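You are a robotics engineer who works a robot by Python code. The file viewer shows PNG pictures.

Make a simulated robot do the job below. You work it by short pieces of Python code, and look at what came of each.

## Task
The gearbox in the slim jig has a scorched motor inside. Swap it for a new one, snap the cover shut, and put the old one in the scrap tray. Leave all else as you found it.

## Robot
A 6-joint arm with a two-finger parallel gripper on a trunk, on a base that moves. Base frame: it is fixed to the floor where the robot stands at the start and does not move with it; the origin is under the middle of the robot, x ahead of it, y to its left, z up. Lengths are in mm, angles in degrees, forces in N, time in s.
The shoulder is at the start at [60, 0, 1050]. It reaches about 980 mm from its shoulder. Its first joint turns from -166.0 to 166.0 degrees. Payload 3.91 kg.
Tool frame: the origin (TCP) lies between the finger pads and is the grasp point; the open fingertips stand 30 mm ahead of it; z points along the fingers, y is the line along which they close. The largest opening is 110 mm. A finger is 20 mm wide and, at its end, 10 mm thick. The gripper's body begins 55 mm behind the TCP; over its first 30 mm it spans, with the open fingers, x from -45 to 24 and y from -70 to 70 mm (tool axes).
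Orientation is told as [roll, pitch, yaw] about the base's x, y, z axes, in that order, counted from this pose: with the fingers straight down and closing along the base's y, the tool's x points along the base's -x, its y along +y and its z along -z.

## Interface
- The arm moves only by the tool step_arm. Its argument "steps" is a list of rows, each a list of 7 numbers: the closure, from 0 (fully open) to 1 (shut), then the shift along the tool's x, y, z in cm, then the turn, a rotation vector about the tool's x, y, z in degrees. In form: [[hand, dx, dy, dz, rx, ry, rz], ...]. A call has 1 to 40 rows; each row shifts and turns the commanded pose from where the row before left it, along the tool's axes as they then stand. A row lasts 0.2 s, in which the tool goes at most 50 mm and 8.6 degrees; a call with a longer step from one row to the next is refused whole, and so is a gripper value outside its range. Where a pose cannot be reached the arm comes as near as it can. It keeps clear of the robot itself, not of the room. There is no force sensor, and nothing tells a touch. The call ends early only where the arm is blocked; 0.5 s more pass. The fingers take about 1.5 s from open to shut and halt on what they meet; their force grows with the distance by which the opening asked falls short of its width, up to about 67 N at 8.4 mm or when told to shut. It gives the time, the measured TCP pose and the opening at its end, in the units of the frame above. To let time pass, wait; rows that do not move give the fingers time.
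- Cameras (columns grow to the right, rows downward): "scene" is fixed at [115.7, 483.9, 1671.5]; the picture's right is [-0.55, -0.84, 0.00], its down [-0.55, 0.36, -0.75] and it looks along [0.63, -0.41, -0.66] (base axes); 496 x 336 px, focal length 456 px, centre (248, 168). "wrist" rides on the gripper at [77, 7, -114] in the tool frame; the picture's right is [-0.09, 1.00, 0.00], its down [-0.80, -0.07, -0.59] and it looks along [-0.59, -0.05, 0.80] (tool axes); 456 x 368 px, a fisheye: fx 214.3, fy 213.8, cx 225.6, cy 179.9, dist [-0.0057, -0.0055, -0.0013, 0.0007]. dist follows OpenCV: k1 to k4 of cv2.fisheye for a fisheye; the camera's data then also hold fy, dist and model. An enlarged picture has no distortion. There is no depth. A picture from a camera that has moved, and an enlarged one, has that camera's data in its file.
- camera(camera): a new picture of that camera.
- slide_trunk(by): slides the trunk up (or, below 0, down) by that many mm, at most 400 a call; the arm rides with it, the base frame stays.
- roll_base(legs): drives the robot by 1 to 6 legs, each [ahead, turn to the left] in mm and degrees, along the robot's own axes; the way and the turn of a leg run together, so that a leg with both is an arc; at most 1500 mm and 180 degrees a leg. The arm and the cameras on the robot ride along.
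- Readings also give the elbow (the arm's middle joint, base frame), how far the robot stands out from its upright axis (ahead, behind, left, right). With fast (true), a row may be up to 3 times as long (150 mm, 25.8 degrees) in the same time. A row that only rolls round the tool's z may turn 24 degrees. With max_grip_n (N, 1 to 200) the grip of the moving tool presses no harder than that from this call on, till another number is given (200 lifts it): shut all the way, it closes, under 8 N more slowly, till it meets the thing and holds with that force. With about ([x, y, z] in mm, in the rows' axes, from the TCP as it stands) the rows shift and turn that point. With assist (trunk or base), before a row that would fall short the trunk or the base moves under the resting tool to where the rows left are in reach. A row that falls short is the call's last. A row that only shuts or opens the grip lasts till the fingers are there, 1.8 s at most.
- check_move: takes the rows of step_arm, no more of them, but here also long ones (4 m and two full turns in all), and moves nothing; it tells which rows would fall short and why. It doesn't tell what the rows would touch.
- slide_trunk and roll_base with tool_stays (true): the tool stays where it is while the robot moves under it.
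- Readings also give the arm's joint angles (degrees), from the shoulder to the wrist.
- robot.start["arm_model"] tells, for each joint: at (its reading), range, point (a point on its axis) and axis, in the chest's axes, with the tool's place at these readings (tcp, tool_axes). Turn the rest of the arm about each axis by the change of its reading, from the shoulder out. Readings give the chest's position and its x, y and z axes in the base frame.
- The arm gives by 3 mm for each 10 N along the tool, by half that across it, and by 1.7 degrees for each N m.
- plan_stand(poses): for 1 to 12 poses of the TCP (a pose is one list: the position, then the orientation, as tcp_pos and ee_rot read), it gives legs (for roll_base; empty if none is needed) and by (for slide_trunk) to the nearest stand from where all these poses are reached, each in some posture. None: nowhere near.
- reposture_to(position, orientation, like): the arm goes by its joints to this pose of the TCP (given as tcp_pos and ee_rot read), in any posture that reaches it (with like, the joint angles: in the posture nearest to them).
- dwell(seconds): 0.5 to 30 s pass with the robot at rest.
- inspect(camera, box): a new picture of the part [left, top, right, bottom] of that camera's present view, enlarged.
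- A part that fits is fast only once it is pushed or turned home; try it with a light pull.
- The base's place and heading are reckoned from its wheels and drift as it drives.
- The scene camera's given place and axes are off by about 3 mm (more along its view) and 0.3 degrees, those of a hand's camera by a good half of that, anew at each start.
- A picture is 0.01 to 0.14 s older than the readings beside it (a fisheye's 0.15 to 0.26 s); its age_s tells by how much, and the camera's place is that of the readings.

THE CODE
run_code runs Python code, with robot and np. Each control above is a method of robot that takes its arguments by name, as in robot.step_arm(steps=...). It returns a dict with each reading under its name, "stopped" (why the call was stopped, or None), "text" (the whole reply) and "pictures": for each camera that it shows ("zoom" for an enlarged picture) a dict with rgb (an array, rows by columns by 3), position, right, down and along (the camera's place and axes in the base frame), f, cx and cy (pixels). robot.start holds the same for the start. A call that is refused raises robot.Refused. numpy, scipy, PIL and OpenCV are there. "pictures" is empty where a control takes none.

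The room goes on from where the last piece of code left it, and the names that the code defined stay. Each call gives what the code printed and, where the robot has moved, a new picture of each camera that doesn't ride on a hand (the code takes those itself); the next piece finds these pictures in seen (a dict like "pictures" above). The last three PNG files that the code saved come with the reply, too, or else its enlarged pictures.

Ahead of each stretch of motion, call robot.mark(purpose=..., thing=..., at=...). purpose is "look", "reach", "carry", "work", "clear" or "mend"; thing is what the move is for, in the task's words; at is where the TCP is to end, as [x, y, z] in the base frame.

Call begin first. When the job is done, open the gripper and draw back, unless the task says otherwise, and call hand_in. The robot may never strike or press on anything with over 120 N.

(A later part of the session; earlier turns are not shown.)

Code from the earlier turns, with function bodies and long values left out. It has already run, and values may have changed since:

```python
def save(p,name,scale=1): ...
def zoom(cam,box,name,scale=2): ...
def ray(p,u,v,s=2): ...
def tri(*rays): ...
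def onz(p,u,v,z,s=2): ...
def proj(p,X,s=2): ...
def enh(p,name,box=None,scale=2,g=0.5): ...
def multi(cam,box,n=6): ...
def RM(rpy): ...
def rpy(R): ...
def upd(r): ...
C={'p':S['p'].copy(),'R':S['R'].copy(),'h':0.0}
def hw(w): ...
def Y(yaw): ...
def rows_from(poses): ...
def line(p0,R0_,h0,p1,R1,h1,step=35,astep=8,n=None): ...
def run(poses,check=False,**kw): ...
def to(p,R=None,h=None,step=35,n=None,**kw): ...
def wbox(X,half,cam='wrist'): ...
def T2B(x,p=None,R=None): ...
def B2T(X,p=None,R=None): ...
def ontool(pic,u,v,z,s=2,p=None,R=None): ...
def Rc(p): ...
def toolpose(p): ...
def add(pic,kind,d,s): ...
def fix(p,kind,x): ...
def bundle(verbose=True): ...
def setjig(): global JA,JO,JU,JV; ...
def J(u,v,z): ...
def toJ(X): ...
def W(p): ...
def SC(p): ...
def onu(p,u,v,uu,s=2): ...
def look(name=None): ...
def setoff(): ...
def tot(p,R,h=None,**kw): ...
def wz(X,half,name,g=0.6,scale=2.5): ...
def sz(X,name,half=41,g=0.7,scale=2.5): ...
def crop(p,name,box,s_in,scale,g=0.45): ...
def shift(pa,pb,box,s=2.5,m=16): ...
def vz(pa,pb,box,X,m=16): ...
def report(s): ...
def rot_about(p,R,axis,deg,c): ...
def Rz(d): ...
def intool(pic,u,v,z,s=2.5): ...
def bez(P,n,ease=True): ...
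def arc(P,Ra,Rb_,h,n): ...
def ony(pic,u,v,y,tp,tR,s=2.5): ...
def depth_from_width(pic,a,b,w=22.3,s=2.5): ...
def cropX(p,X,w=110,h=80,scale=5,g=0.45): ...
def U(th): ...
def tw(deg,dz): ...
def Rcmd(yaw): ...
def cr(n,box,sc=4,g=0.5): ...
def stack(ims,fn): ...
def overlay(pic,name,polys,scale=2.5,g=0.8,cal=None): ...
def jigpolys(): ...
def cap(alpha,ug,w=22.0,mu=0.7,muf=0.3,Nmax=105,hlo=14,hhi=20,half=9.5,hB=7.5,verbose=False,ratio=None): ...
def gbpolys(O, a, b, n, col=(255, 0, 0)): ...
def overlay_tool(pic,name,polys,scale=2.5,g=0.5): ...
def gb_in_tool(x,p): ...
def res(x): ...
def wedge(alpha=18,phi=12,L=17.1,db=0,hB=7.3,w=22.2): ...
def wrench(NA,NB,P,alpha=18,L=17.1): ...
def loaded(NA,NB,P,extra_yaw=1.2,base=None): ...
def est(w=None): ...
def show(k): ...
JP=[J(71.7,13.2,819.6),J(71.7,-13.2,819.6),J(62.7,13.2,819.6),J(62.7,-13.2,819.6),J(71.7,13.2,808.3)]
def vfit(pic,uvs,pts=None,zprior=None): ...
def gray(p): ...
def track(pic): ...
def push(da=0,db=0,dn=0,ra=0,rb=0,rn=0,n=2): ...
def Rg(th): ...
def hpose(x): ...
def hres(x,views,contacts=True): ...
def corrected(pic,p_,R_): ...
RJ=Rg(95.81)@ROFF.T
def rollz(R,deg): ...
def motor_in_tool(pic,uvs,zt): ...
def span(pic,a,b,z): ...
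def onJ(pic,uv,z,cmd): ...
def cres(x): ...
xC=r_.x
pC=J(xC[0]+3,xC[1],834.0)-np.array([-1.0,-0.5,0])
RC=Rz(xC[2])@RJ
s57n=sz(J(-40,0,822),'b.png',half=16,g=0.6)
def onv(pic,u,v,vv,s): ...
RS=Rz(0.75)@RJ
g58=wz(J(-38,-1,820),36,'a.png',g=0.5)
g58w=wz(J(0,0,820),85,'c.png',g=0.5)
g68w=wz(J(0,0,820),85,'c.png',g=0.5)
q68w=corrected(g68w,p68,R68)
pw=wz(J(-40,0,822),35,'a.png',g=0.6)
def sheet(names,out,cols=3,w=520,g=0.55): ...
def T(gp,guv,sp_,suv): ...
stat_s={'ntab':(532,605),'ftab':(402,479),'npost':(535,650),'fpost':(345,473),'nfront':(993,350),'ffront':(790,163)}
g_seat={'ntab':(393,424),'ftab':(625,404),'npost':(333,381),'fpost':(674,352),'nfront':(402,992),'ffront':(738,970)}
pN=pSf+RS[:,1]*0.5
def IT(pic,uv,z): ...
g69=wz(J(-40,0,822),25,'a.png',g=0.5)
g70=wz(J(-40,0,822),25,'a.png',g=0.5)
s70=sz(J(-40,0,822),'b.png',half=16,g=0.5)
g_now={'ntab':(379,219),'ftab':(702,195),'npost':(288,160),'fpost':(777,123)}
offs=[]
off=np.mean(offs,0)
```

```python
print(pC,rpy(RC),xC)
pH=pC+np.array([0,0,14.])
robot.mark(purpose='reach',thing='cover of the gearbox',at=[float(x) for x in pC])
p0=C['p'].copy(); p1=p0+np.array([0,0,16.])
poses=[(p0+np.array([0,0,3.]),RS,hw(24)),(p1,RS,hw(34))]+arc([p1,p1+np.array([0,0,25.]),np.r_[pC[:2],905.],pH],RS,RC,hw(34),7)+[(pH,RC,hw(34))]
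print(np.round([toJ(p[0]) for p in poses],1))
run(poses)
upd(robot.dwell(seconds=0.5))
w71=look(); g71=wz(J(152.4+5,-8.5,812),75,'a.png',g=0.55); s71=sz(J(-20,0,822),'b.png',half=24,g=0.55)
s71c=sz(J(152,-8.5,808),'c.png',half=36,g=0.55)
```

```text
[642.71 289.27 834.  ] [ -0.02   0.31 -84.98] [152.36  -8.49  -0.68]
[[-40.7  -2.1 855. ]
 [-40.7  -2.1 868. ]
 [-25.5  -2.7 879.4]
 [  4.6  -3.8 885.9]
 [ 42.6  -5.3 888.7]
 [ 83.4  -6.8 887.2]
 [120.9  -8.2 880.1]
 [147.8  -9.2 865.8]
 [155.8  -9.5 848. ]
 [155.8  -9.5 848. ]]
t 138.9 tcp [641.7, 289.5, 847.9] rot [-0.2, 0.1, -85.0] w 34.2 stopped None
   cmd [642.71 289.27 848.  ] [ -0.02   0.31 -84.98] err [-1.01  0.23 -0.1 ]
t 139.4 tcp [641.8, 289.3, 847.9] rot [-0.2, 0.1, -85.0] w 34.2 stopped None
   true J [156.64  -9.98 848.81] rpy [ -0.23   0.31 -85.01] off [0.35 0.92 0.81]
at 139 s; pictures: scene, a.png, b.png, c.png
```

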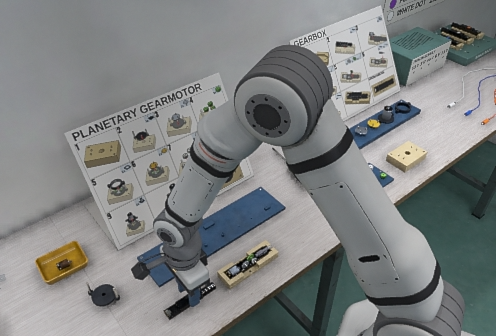

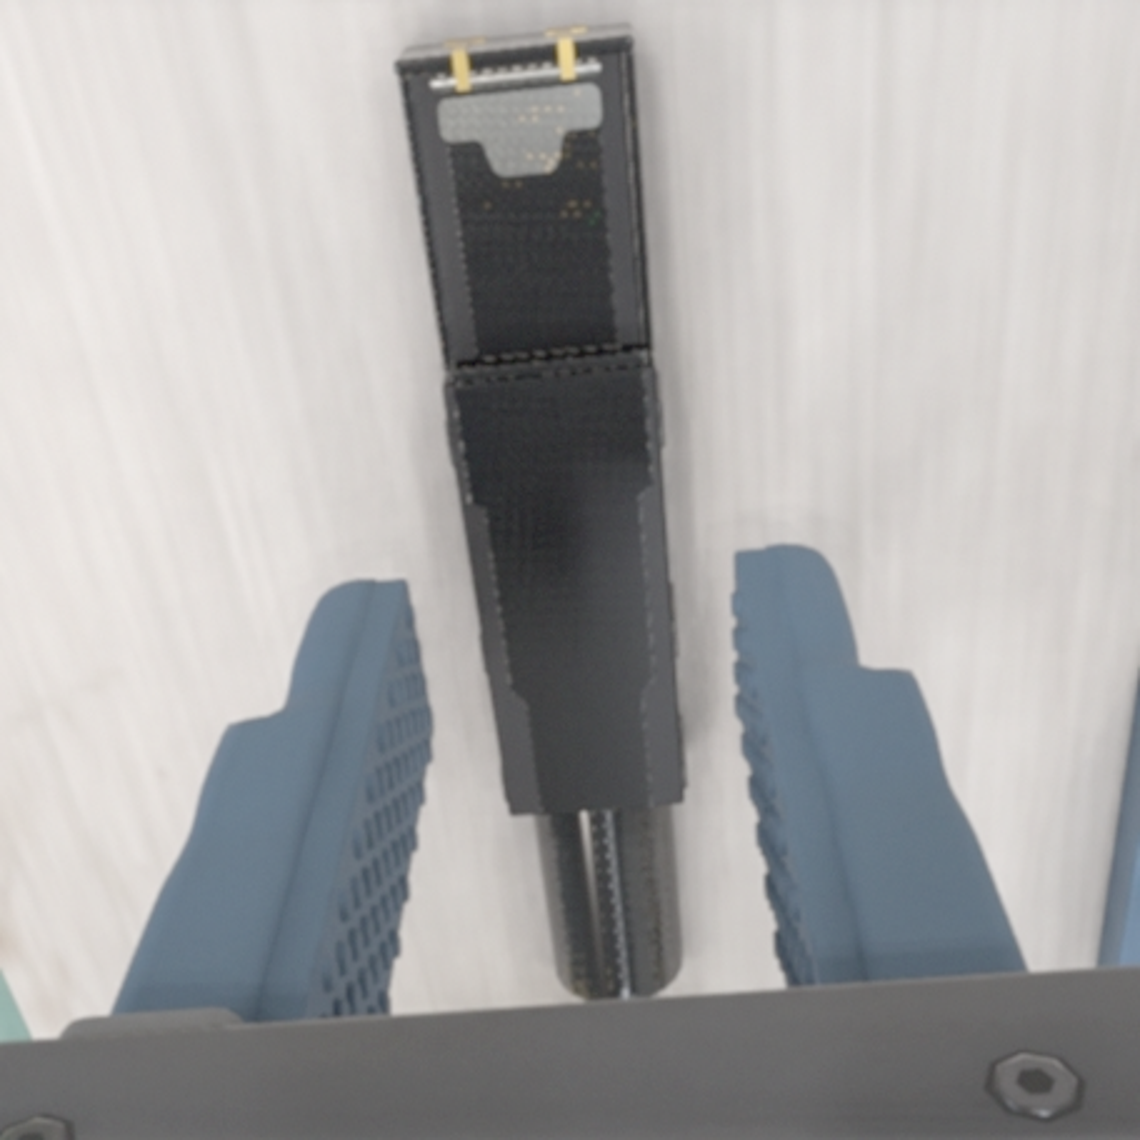

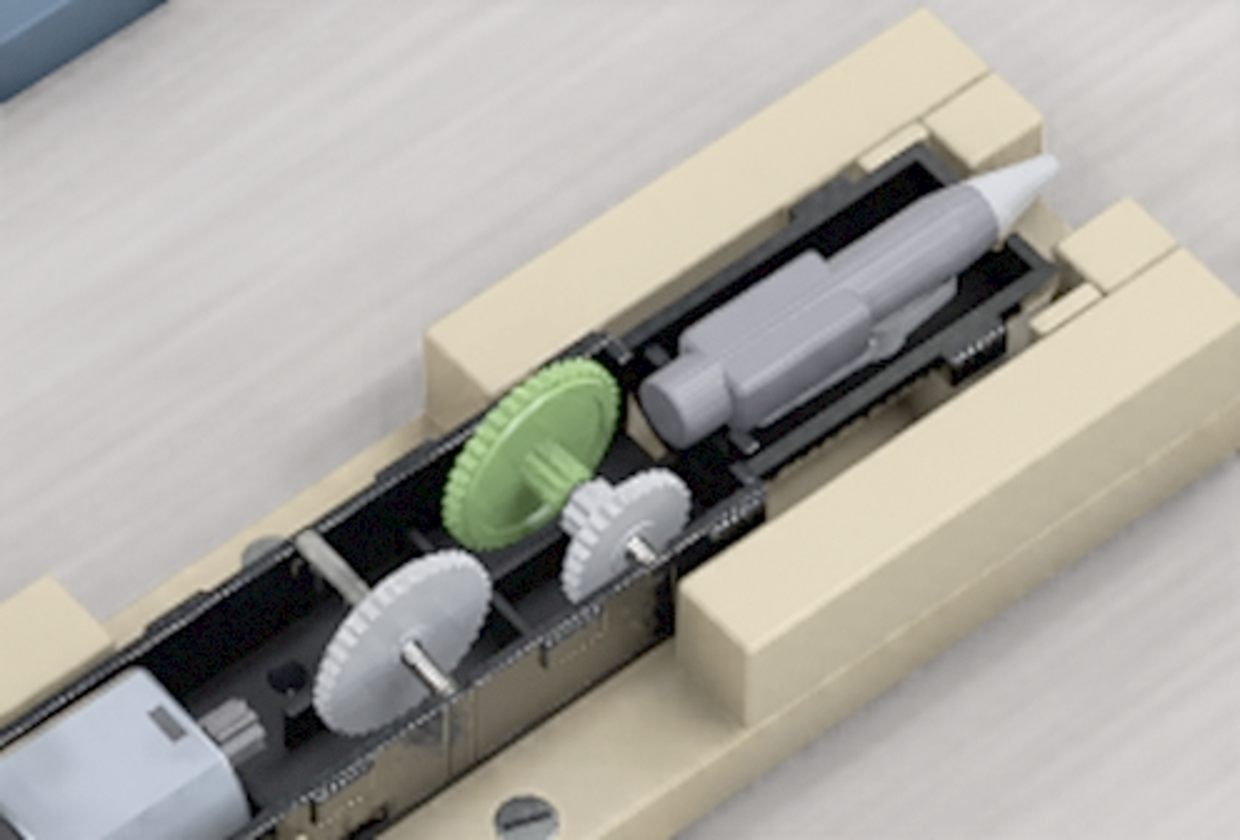

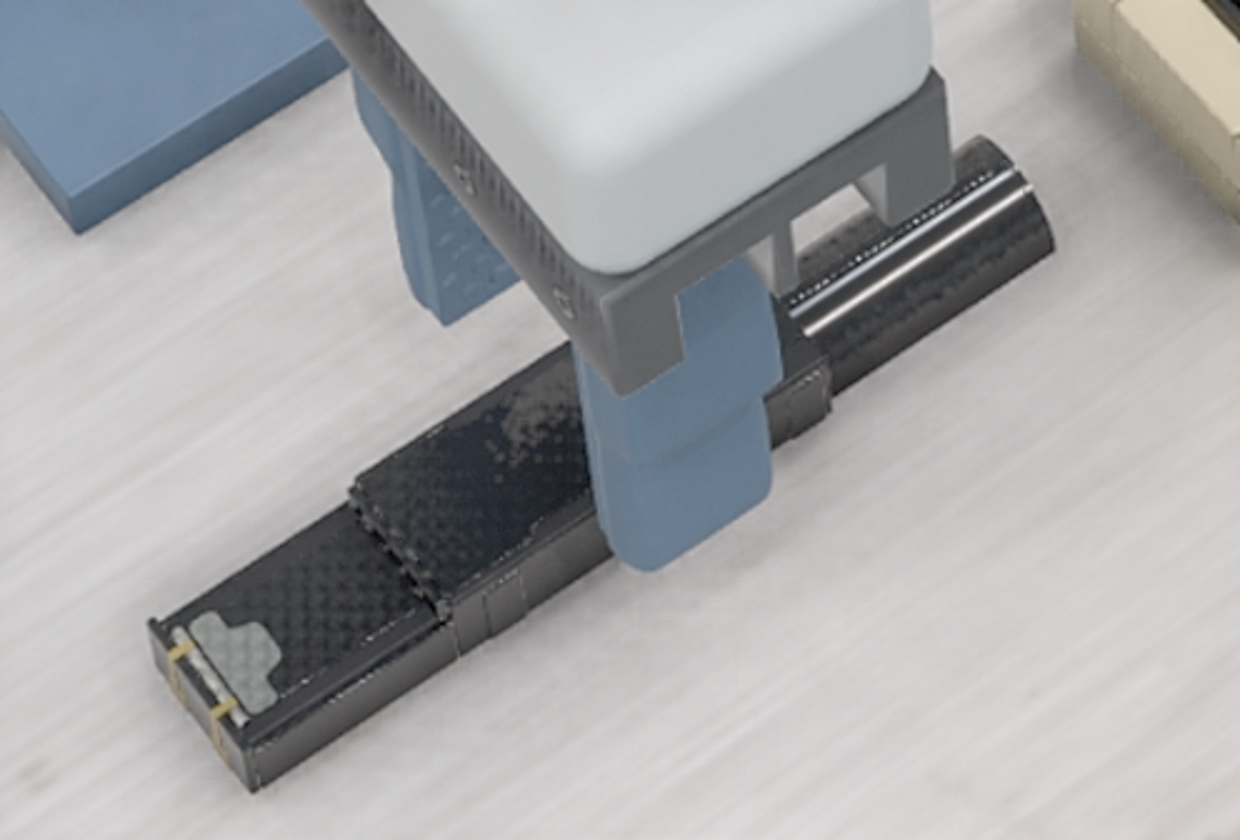

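```python
for nm,a,b,z in [('fingers',(405,579),(736,551),30),('rear bottom',(405,49),(632,23),47.6),('rear top',(396,65),(634,42),37.8),('step top',(445,382),(655,364),35.3),('front top',(509,813),(683,801),35.5),('nose',(553,965),(683,955),47)]:
    A,B=IT(g71,a,z),IT(g71,b,z); print(nm,A,B,'mid',(A+B)/2,'w',B[1]-A[1])
```

```text
fingers [  9.52 -18.16  30.  ] [ 9.7  18.07 30.  ] mid [ 9.61 -0.04 30.  ] w 36.230000000000004
rear bottom [ 57.84 -12.01  47.6 ] [58.1  10.55 47.6 ] mid [57.97 -0.73 47.6 ] w 22.560000000000002
rear top [ 57.64 -11.82  37.8 ] [57.58 10.49 37.8 ] mid [57.61 -0.67 37.8 ] w 22.310000000000002
step top [ 28.79 -11.3   35.3 ] [28.75 10.62 35.3 ] mid [28.77 -0.34 35.3 ] w 21.92
front top [-26.19 -11.33  35.5 ] [-26.24  10.87  35.5 ] mid [-26.21  -0.23  35.5 ] w 22.2
nose [-62.    -9.69  47.  ] [-61.69   9.74  47.  ] mid [-61.84   0.03  47.  ] w 19.43
at 139 s; pictures: none, as the robot has not moved
```

```python
RC2=Rz(0.3)@RC
pC2=pC+RC[:,1]*(-0.3)
print(rpy(RC2))
sH1=sz(J(50,0,820),'b.png',half=14,g=0.55); sH2=sz(J(-48,0,820),'c.png',half=14,g=0.55); sH3=sz(J(5,0,820),'d.png',half=16,g=0.55)
robot.mark(purpose='reach',thing='cover of the gearbox',at=[float(x) for x in pC2])
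run(line(C['p'],RC,C['h'],pC2,RC2,hw(34),n=2)+[(pC2,RC2,hw(34))]+[(pC2,RC2,1.0)],max_grip_n=200)
upd(robot.dwell(seconds=0.5))
w72=look(); g72=wz(J(152.4+12,-8.5,812),85,'a.png',g=0.55)
s72=sz(J(152,-8.5,808),'b.png',half=36,g=0.55)
enh(g68w,'c.png',None,2.5,0.6); print(JP)
```

```text
[ -0.02   0.31 -84.68]
t 140.8 tcp [642.3, 288.8, 833.7] rot [-0.3, 0.1, -84.4] w 21.6 stopped None
   cmd [642.41 289.24 834.  ] [ -0.02   0.31 -84.68] err [-0.11 -0.44 -0.3 ]
t 141.3 tcp [642.3, 288.8, 833.7] rot [-0.3, 0.1, -84.4] w 21.6 stopped None
   true J [155.16  -8.31 833.97] rpy [ -0.15   0.18 -84.48] off [-0.86 -0.7  -0.03]
[array([628.6 , 203.34, 819.6 ]), array([654.86, 206.01, 819.6 ]), array([629.51, 194.38, 819.6 ]), array([655.77, 197.06, 819.6 ]), array([628.6 , 203.34, 808.3 ])]
at 141 s; pictures: scene, a.png, b.png, c.png
```

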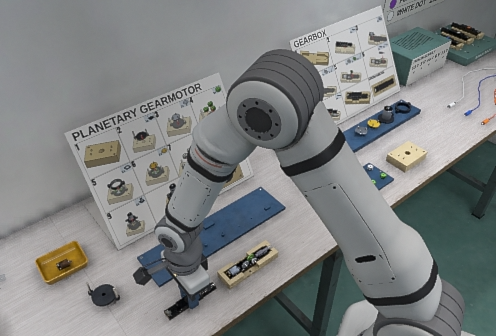

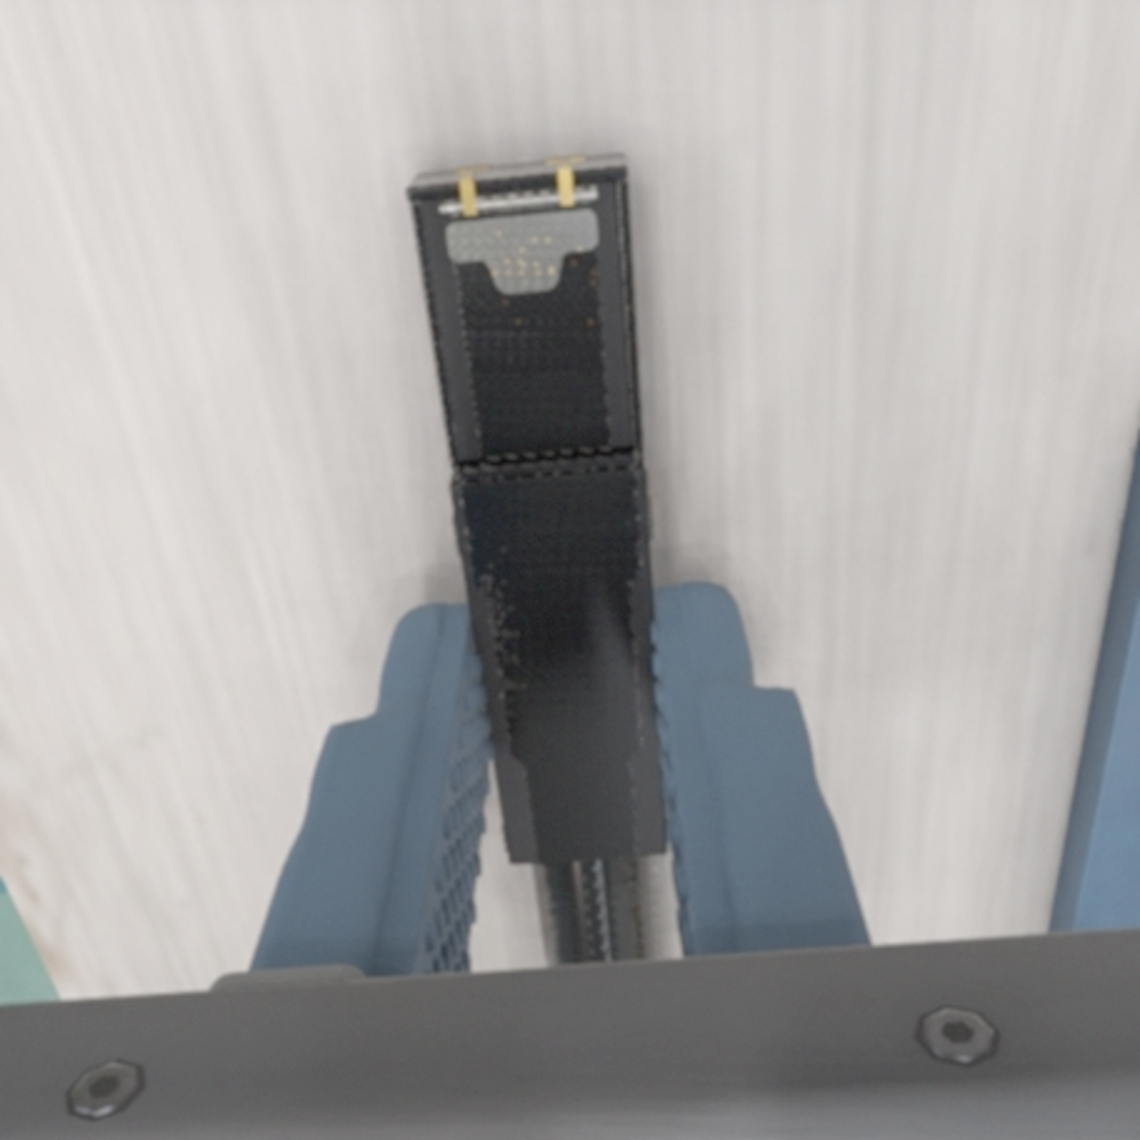

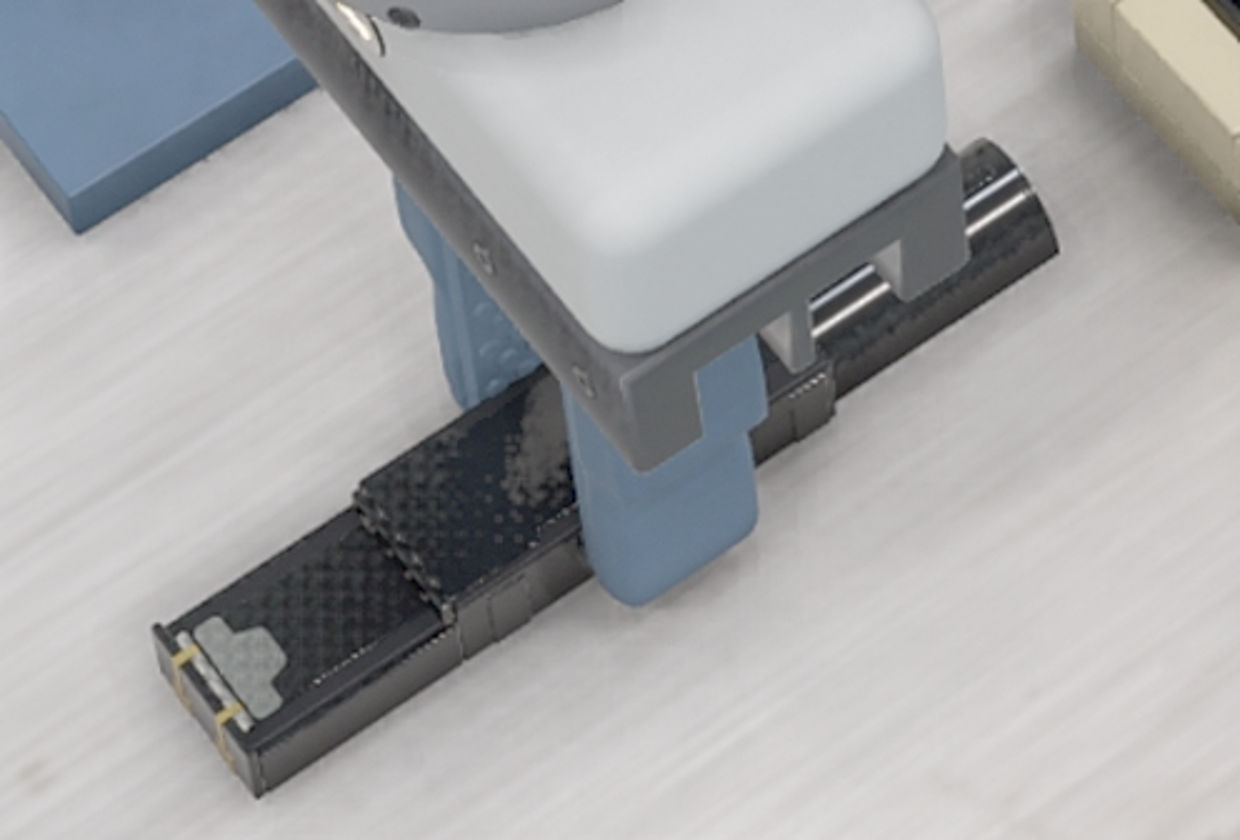

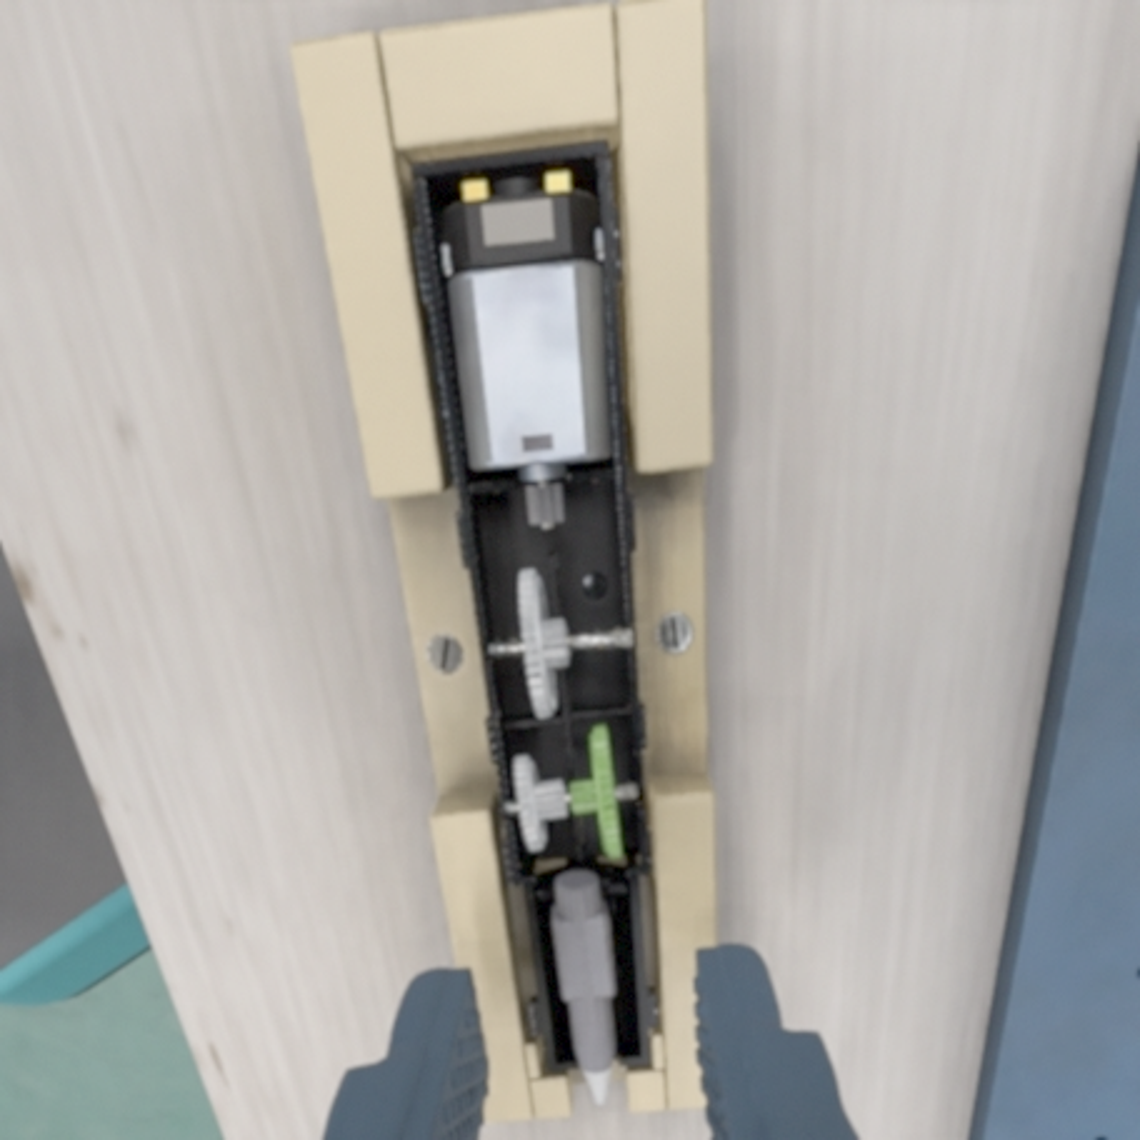

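```python
for nm,a,b,z in [('rear bottom',(417,175),(625,154),33.3),('rear top',(408,191),(628,170),23.5),('step top',(452,484),(645,467),20.8),('front top',(510,862),(665,853),20.8)]:
    A,B=IT(g72,a,z),IT(g72,b,z); print(nm,A,B,'mid',(A+B)/2,'w',B[1]-A[1])
print([np.round(toJ(p),2) for p in JP])
def OZ(q,uv,z): return np.round(toJ(onz(q,uv[0],uv[1],z,2.5)),2)
for nm,uv,z in [('jig rear outer near',(293,45),819.6),('seam near rear',(379,34),819.6),('seam far rear',(614,7),819.6),('inner near',(396,149),819.6),('inner far',(617,124),819.6),('gap near outer',(373,497),819.6),('gap near inner',(446,489),819.6),('gap far inner',(636,473),819.6),('gap far outer',(711,464),819.6),('screw near',(445,654),808.5),('screw far',(675,633),808.5),('fr near outer',(432,817),819.6),('fr near in',(493,812),819.6),('fr far in',(653,794),819.6),('fr far out',(714,792),819.6),('H rear near',(413,166),820.6),('H rear far',(608,142),820.6),('H front near',(544,1071),820.6),('H front far',(649,1064),820.6)]:
    print(nm,OZ(q68w,uv,z))
```

```text
rear bottom [ 57.81 -11.21  33.3 ] [57.84 11.16 33.3 ] mid [57.83 -0.03 33.3 ] w 22.37
rear top [ 57.62 -11.03  23.5 ] [57.55 11.18 23.5 ] mid [57.58  0.08 23.5 ] w 22.21
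step top [ 28.41 -10.78  20.8 ] [28.47 11.16 20.8 ] mid [28.44  0.19 20.8 ] w 21.939999999999998
front top [-25.83 -10.86  20.8 ] [-26.1   10.92  20.8 ] mid [-25.96   0.03  20.8 ] w 21.78
[array([ 71.7,  13.2, 819.6]), array([ 71.7, -13.2, 819.6]), array([ 62.7,  13.2, 819.6]), array([ 62.7, -13.2, 819.6]), array([ 71.7,  13.2, 808.3])]
jig rear outer near [ 71.66  22.53 819.6 ]
seam near rear [ 71.67  12.92 819.6 ]
seam far rear [ 71.49 -12.87 819.6 ]
inner near [ 62.75  12.88 819.6 ]
inner far [ 62.64 -12.56 819.6 ]
gap near outer [ 30.34  22.75 819.6 ]
gap near inner [ 30.4   12.78 819.6 ]
gap far inner [ 30.05 -12.78 819.6 ]
gap far outer [ 30.2  -22.75 819.6 ]
screw near [  9.06  18.12 808.5 ]
screw far [  9.02 -17.89 808.5 ]
fr near outer [-12.44  22.6  819.6 ]
fr near in [-12.46  12.71 819.6 ]
fr far in [-11.76 -12.98 819.6 ]
fr far out [-12.24 -22.61 819.6 ]
H rear near [ 61.05  11.08 820.6 ]
H rear far [ 61.12 -11.41 820.6 ]
H front near [-60.51  10.01 820.6 ]
H front far [-60.6   -9.77 820.6 ]
at 141 s; pictures: none, as the robot has not moved
```

```python
def mid(pic,a,b,z):
    A,B=IT(pic,a,z),IT(pic,b,z); return np.round((A+B)/2,2),round(B[1]-A[1],2)
zt=867.6-819.6
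print('pw')
print(' jig front outer seams',mid(pw,(347,1100),(795,1067),zt))
print(' jig front blocks rear',mid(pw,(338,966),(787,937),zt))
print(' jig slot',mid(pw,(462,962),(662,944),zt))
print(' jig gap inner',mid(pw,(190,67),(750,35),zt))
print(' jig gap outer',mid(pw,(10,92),(950,8),zt))
print(' H front',mid(pw,(397,944),(745,919),zt-1))
print(' H posts',mid(pw,(331,308),(680,277),zt-1.5))
print(' H corners',mid(pw,(279,323),(735,283),zt-1))
print('g58')
zt=858-819.6
print(' jig front blocks rear',mid(g58,(338,1020),(778,992),zt))
print(' jig slot',mid(g58,(460,1015),(657,997),zt))
print(' jig gap inner',mid(g58,(195,157),(745,125),zt))
print(' jig gap outer',mid(g58,(20,183),(935,100),zt))
print(' H front',mid(g58,(402,992),(738,970),zt-1))
print(' H posts',mid(g58,(333,381),(674,352),zt-1.5))
enh(g58w,'a.png',None,2.5,0.6); enh(sH1,'b.png',None,2.5,0.55); enh(sH2,'c.png',None,2.5,0.55)
```

```text
pw
 jig front outer seams (array([-31.64,  -0.92,  48.  ]), np.float64(26.35))
 jig front blocks rear (array([-22.62,  -0.62,  48.  ]), np.float64(25.64))
 jig slot (array([-22.71,  -0.62,  48.  ]), np.float64(11.45))
 jig gap inner (array([27.82, -0.64, 48.  ]), np.float64(26.84))
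 jig gap outer (array([27.82, -0.29, 48.  ]), np.float64(45.19))
 H front (array([-20.74,   0.05,  47.  ]), np.float64(19.67))
 H posts (array([16.45, -0.01, 46.5 ]), np.float64(17.36))
 H corners (array([15.73, -0.03, 47.  ]), np.float64(22.8))
g58
 jig front blocks rear (array([-22.74,  -1.76,  38.4 ]), np.float64(24.71))
 jig slot (array([-22.74,  -1.7 ,  38.4 ]), np.float64(11.1))
 jig gap inner (array([25.8 , -1.47, 38.4 ]), np.float64(25.9))
 jig gap outer (array([25.74, -1.25, 38.4 ]), np.float64(43.25))
 H front (array([-20.52,  -0.86,  37.4 ]), np.float64(18.64))
 H posts (array([15.27, -0.91, 36.9 ]), np.float64(16.64))
at 141 s; pictures: a.png, b.png, c.png
```

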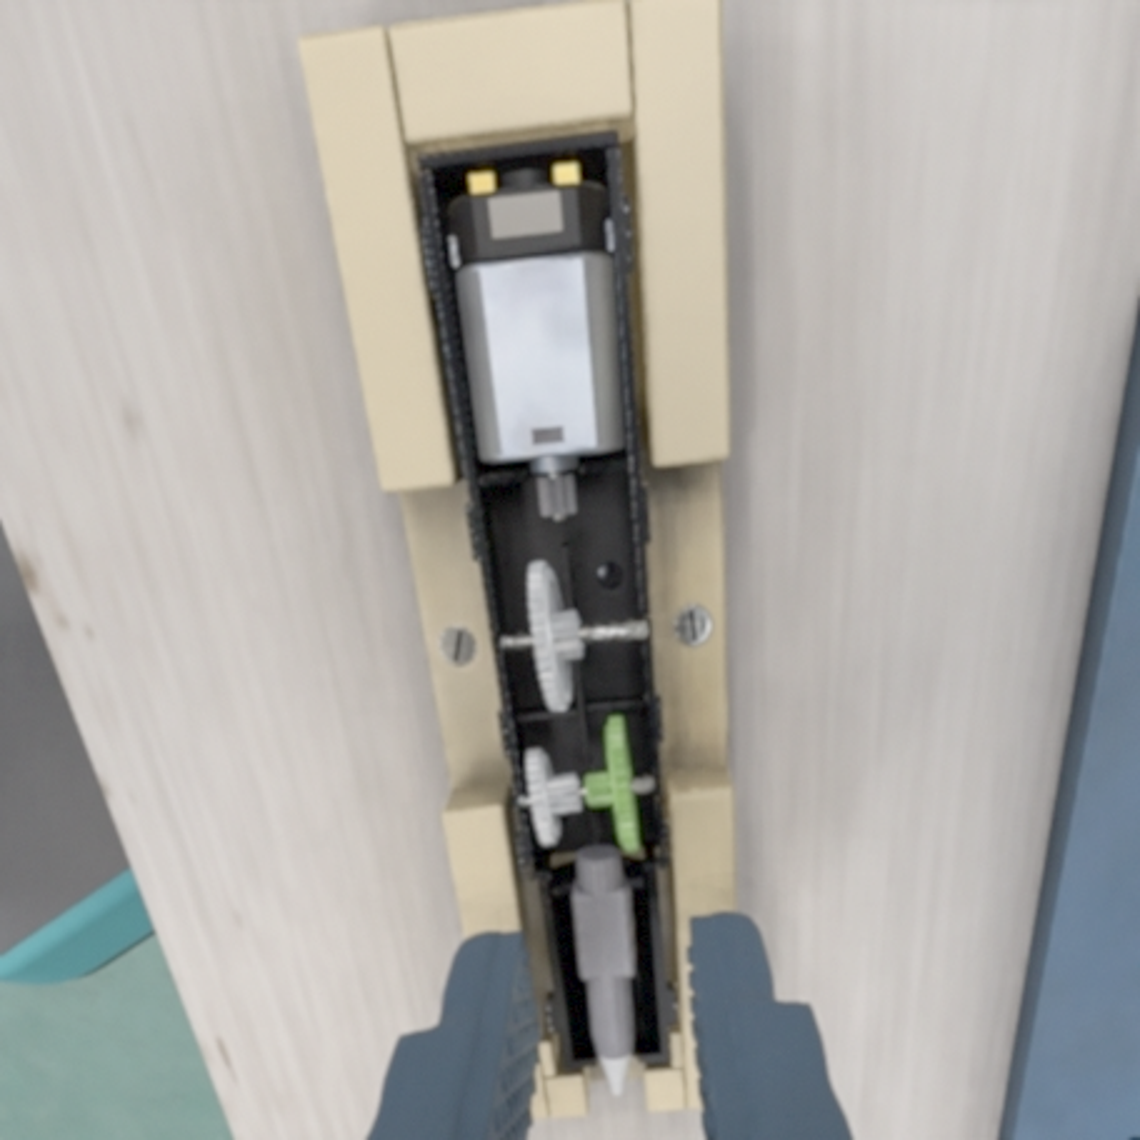

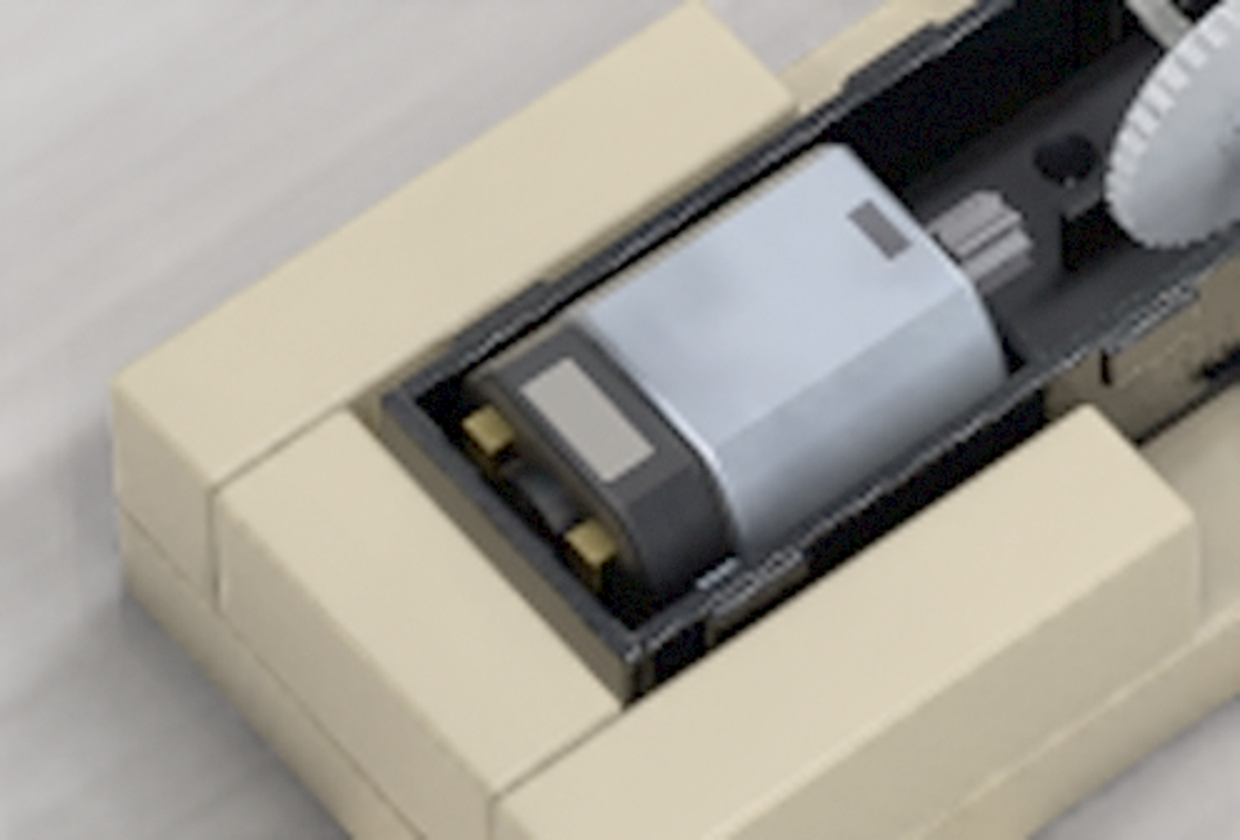

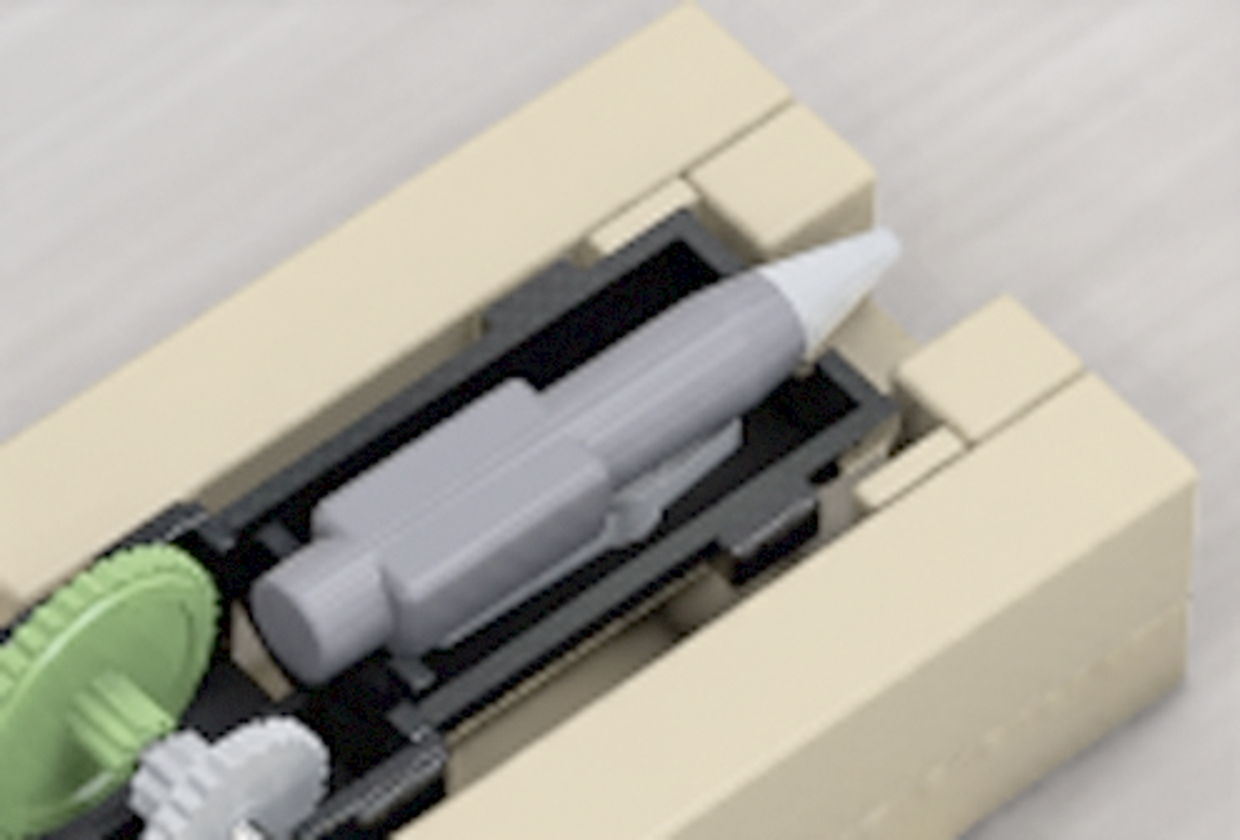

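```python
RK=Rz(0.2)@RJ; print(rpy(RK))
pK=J(3.4,-0.35,820.6+33.3)+np.array([0.9,0.3,-0.3])
pKh=pK+np.array([0,0,13.])
robot.mark(purpose='carry',thing='cover of the gearbox',at=[float(x) for x in pK])
p0=C['p'].copy(); p1=p0+np.array([0,0,22.])
poses=[(p0+np.array([0,0,6.]),RC2,1.0),(p1,RC2,1.0)]+arc([p1,p1+np.array([0,0,45.]),np.r_[pKh[:2],898.],pKh],RC2,RK,1.0,8)+[(pKh,RK,1.0)]
print(np.round([toJ(p[0]) for p in poses],1))
run(poses)
upd(robot.dwell(seconds=0.5))
w73=look(); g73=wz(J(22,0,822),75,'a.png',g=0.55)
s73r=sz(J(50,0,826),'b.png',half=18,g=0.55); s73n=sz(J(-45,0,826),'c.png',half=18,g=0.55)
```

```text
[ -0.02   0.31 -84.11]
[[155.8  -9.2 840. ]
 [155.8  -9.2 856. ]
 [151.2  -9.  868.4]
 [134.8  -8.1 879.9]
 [110.5  -6.9 886.9]
 [ 82.5  -5.4 889.9]
 [ 54.3  -3.9 889.2]
 [ 29.3  -2.6 885. ]
 [ 10.7  -1.6 877.4]
 [  3.6  -1.3 866.6]
 [  3.6  -1.3 866.6]]
t 143.9 tcp [650.1, 135.7, 866.1] rot [-0.3, 0.2, -84.0] w 21.6 stopped None
   cmd [649.89 137.06 866.6 ] [ -0.02   0.31 -84.11] err [ 0.21 -1.36 -0.5 ]
t 144.4 tcp [650.0, 135.8, 866.2] rot [-0.3, 0.3, -84.0] w 21.6 stopped None
   true J [  2.66  -1.19 866.66] rpy [ -0.37   0.29 -84.02] off [ 0.01 -0.95  0.06]
at 144 s; pictures: scene, a.png, b.png, c.png
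```

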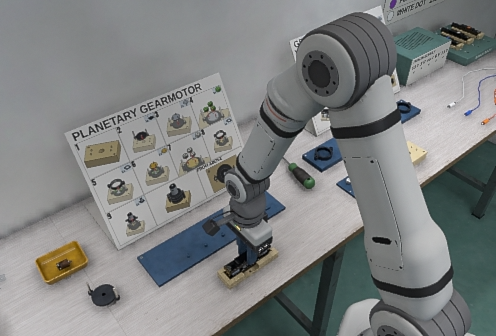

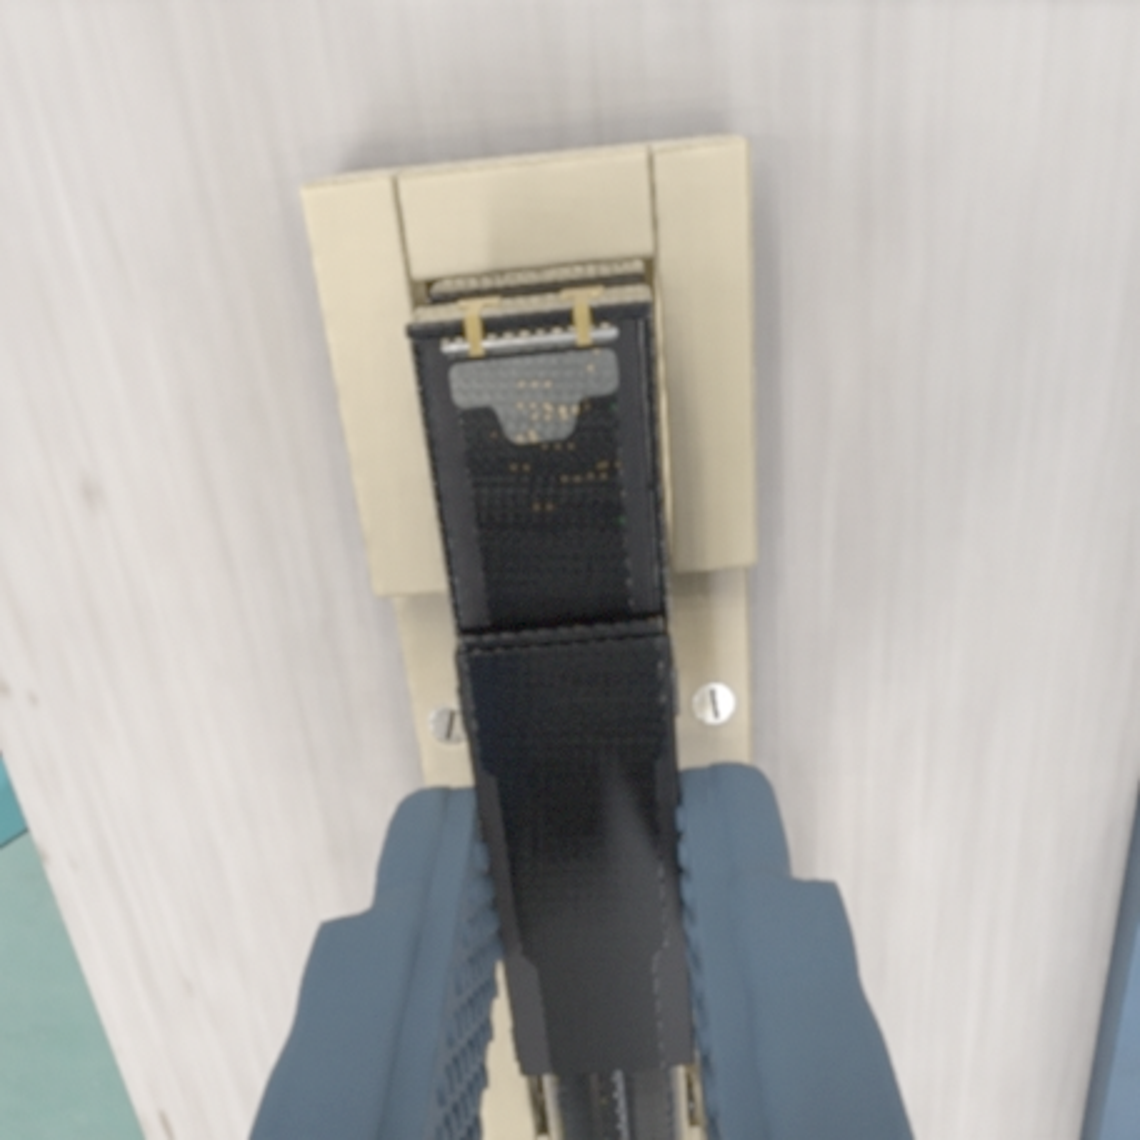

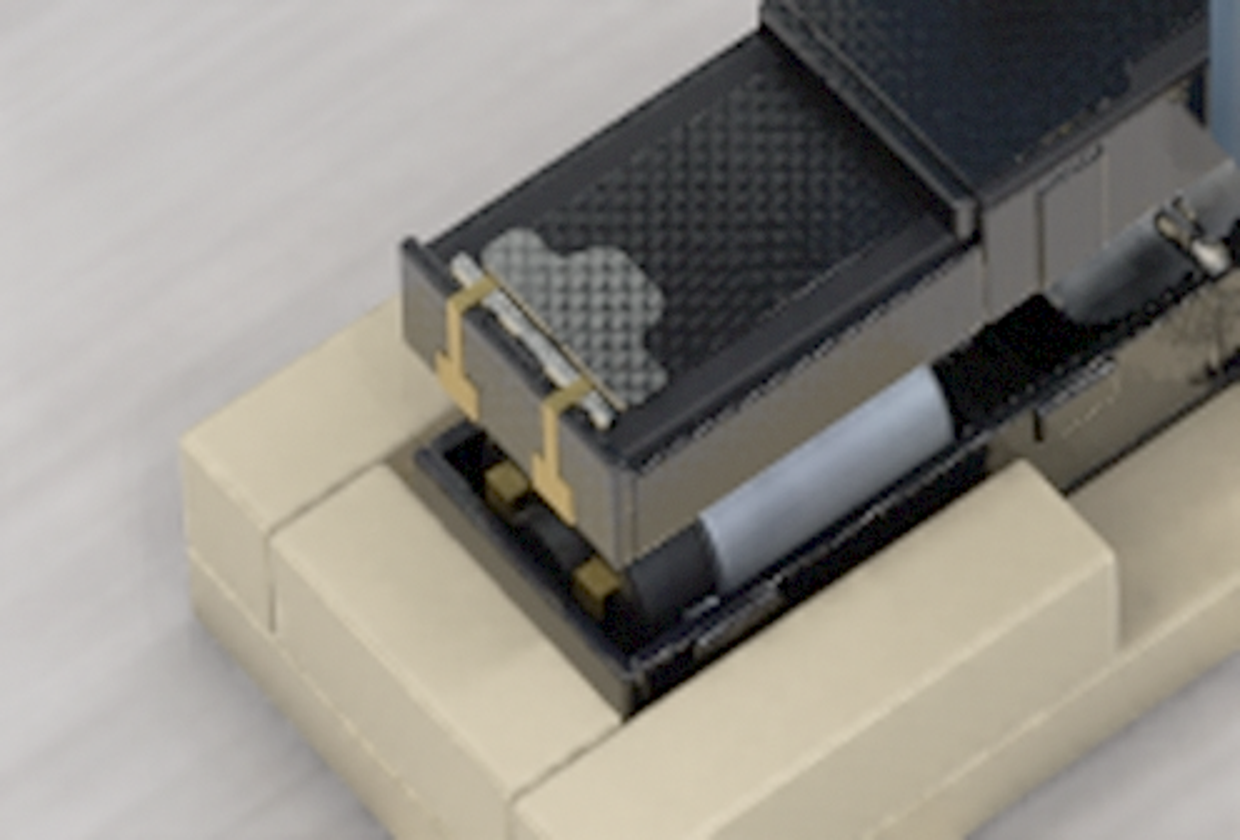

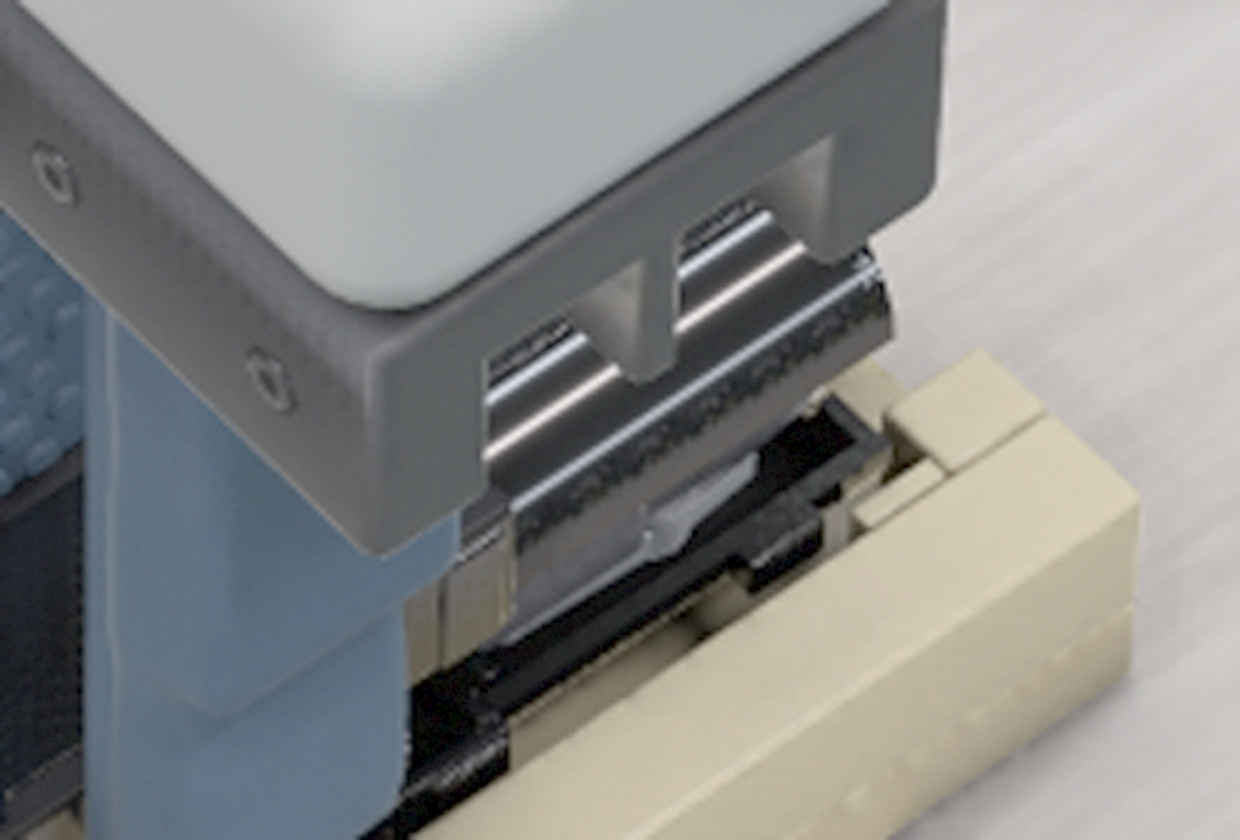

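```python
g73r=wz(J(60,0,828),28,'a.png',g=0.55)
g73n=wz(J(-48,0,825),28,'b.png',g=0.55)
zt=47.0
for nm,a,b,z in [('jig rear outer',(302,189),(747,139),zt),('jig rear seams',(396,179),(650,150),zt),('jig rear inner',(411,281),(655,256),zt),('gap outer',(375,595),(756,565),zt),('screws',(448,724),(714,703),zt+11.1)]:
    print(nm,mid(g73,a,b,z))
```

```text
jig rear outer (array([68.1 , -0.38, 47.  ]), np.float64(44.85))
jig rear seams (array([68.07, -0.39, 47.  ]), np.float64(25.61))
jig rear inner (array([59.06, -0.45, 47.  ]), np.float64(25.57))
gap outer (array([27.02, -0.44, 47.  ]), np.float64(45.34))
screws (array([ 5.92, -0.71, 58.1 ]), np.float64(35.99))
at 144 s; pictures: a.png, b.png
```

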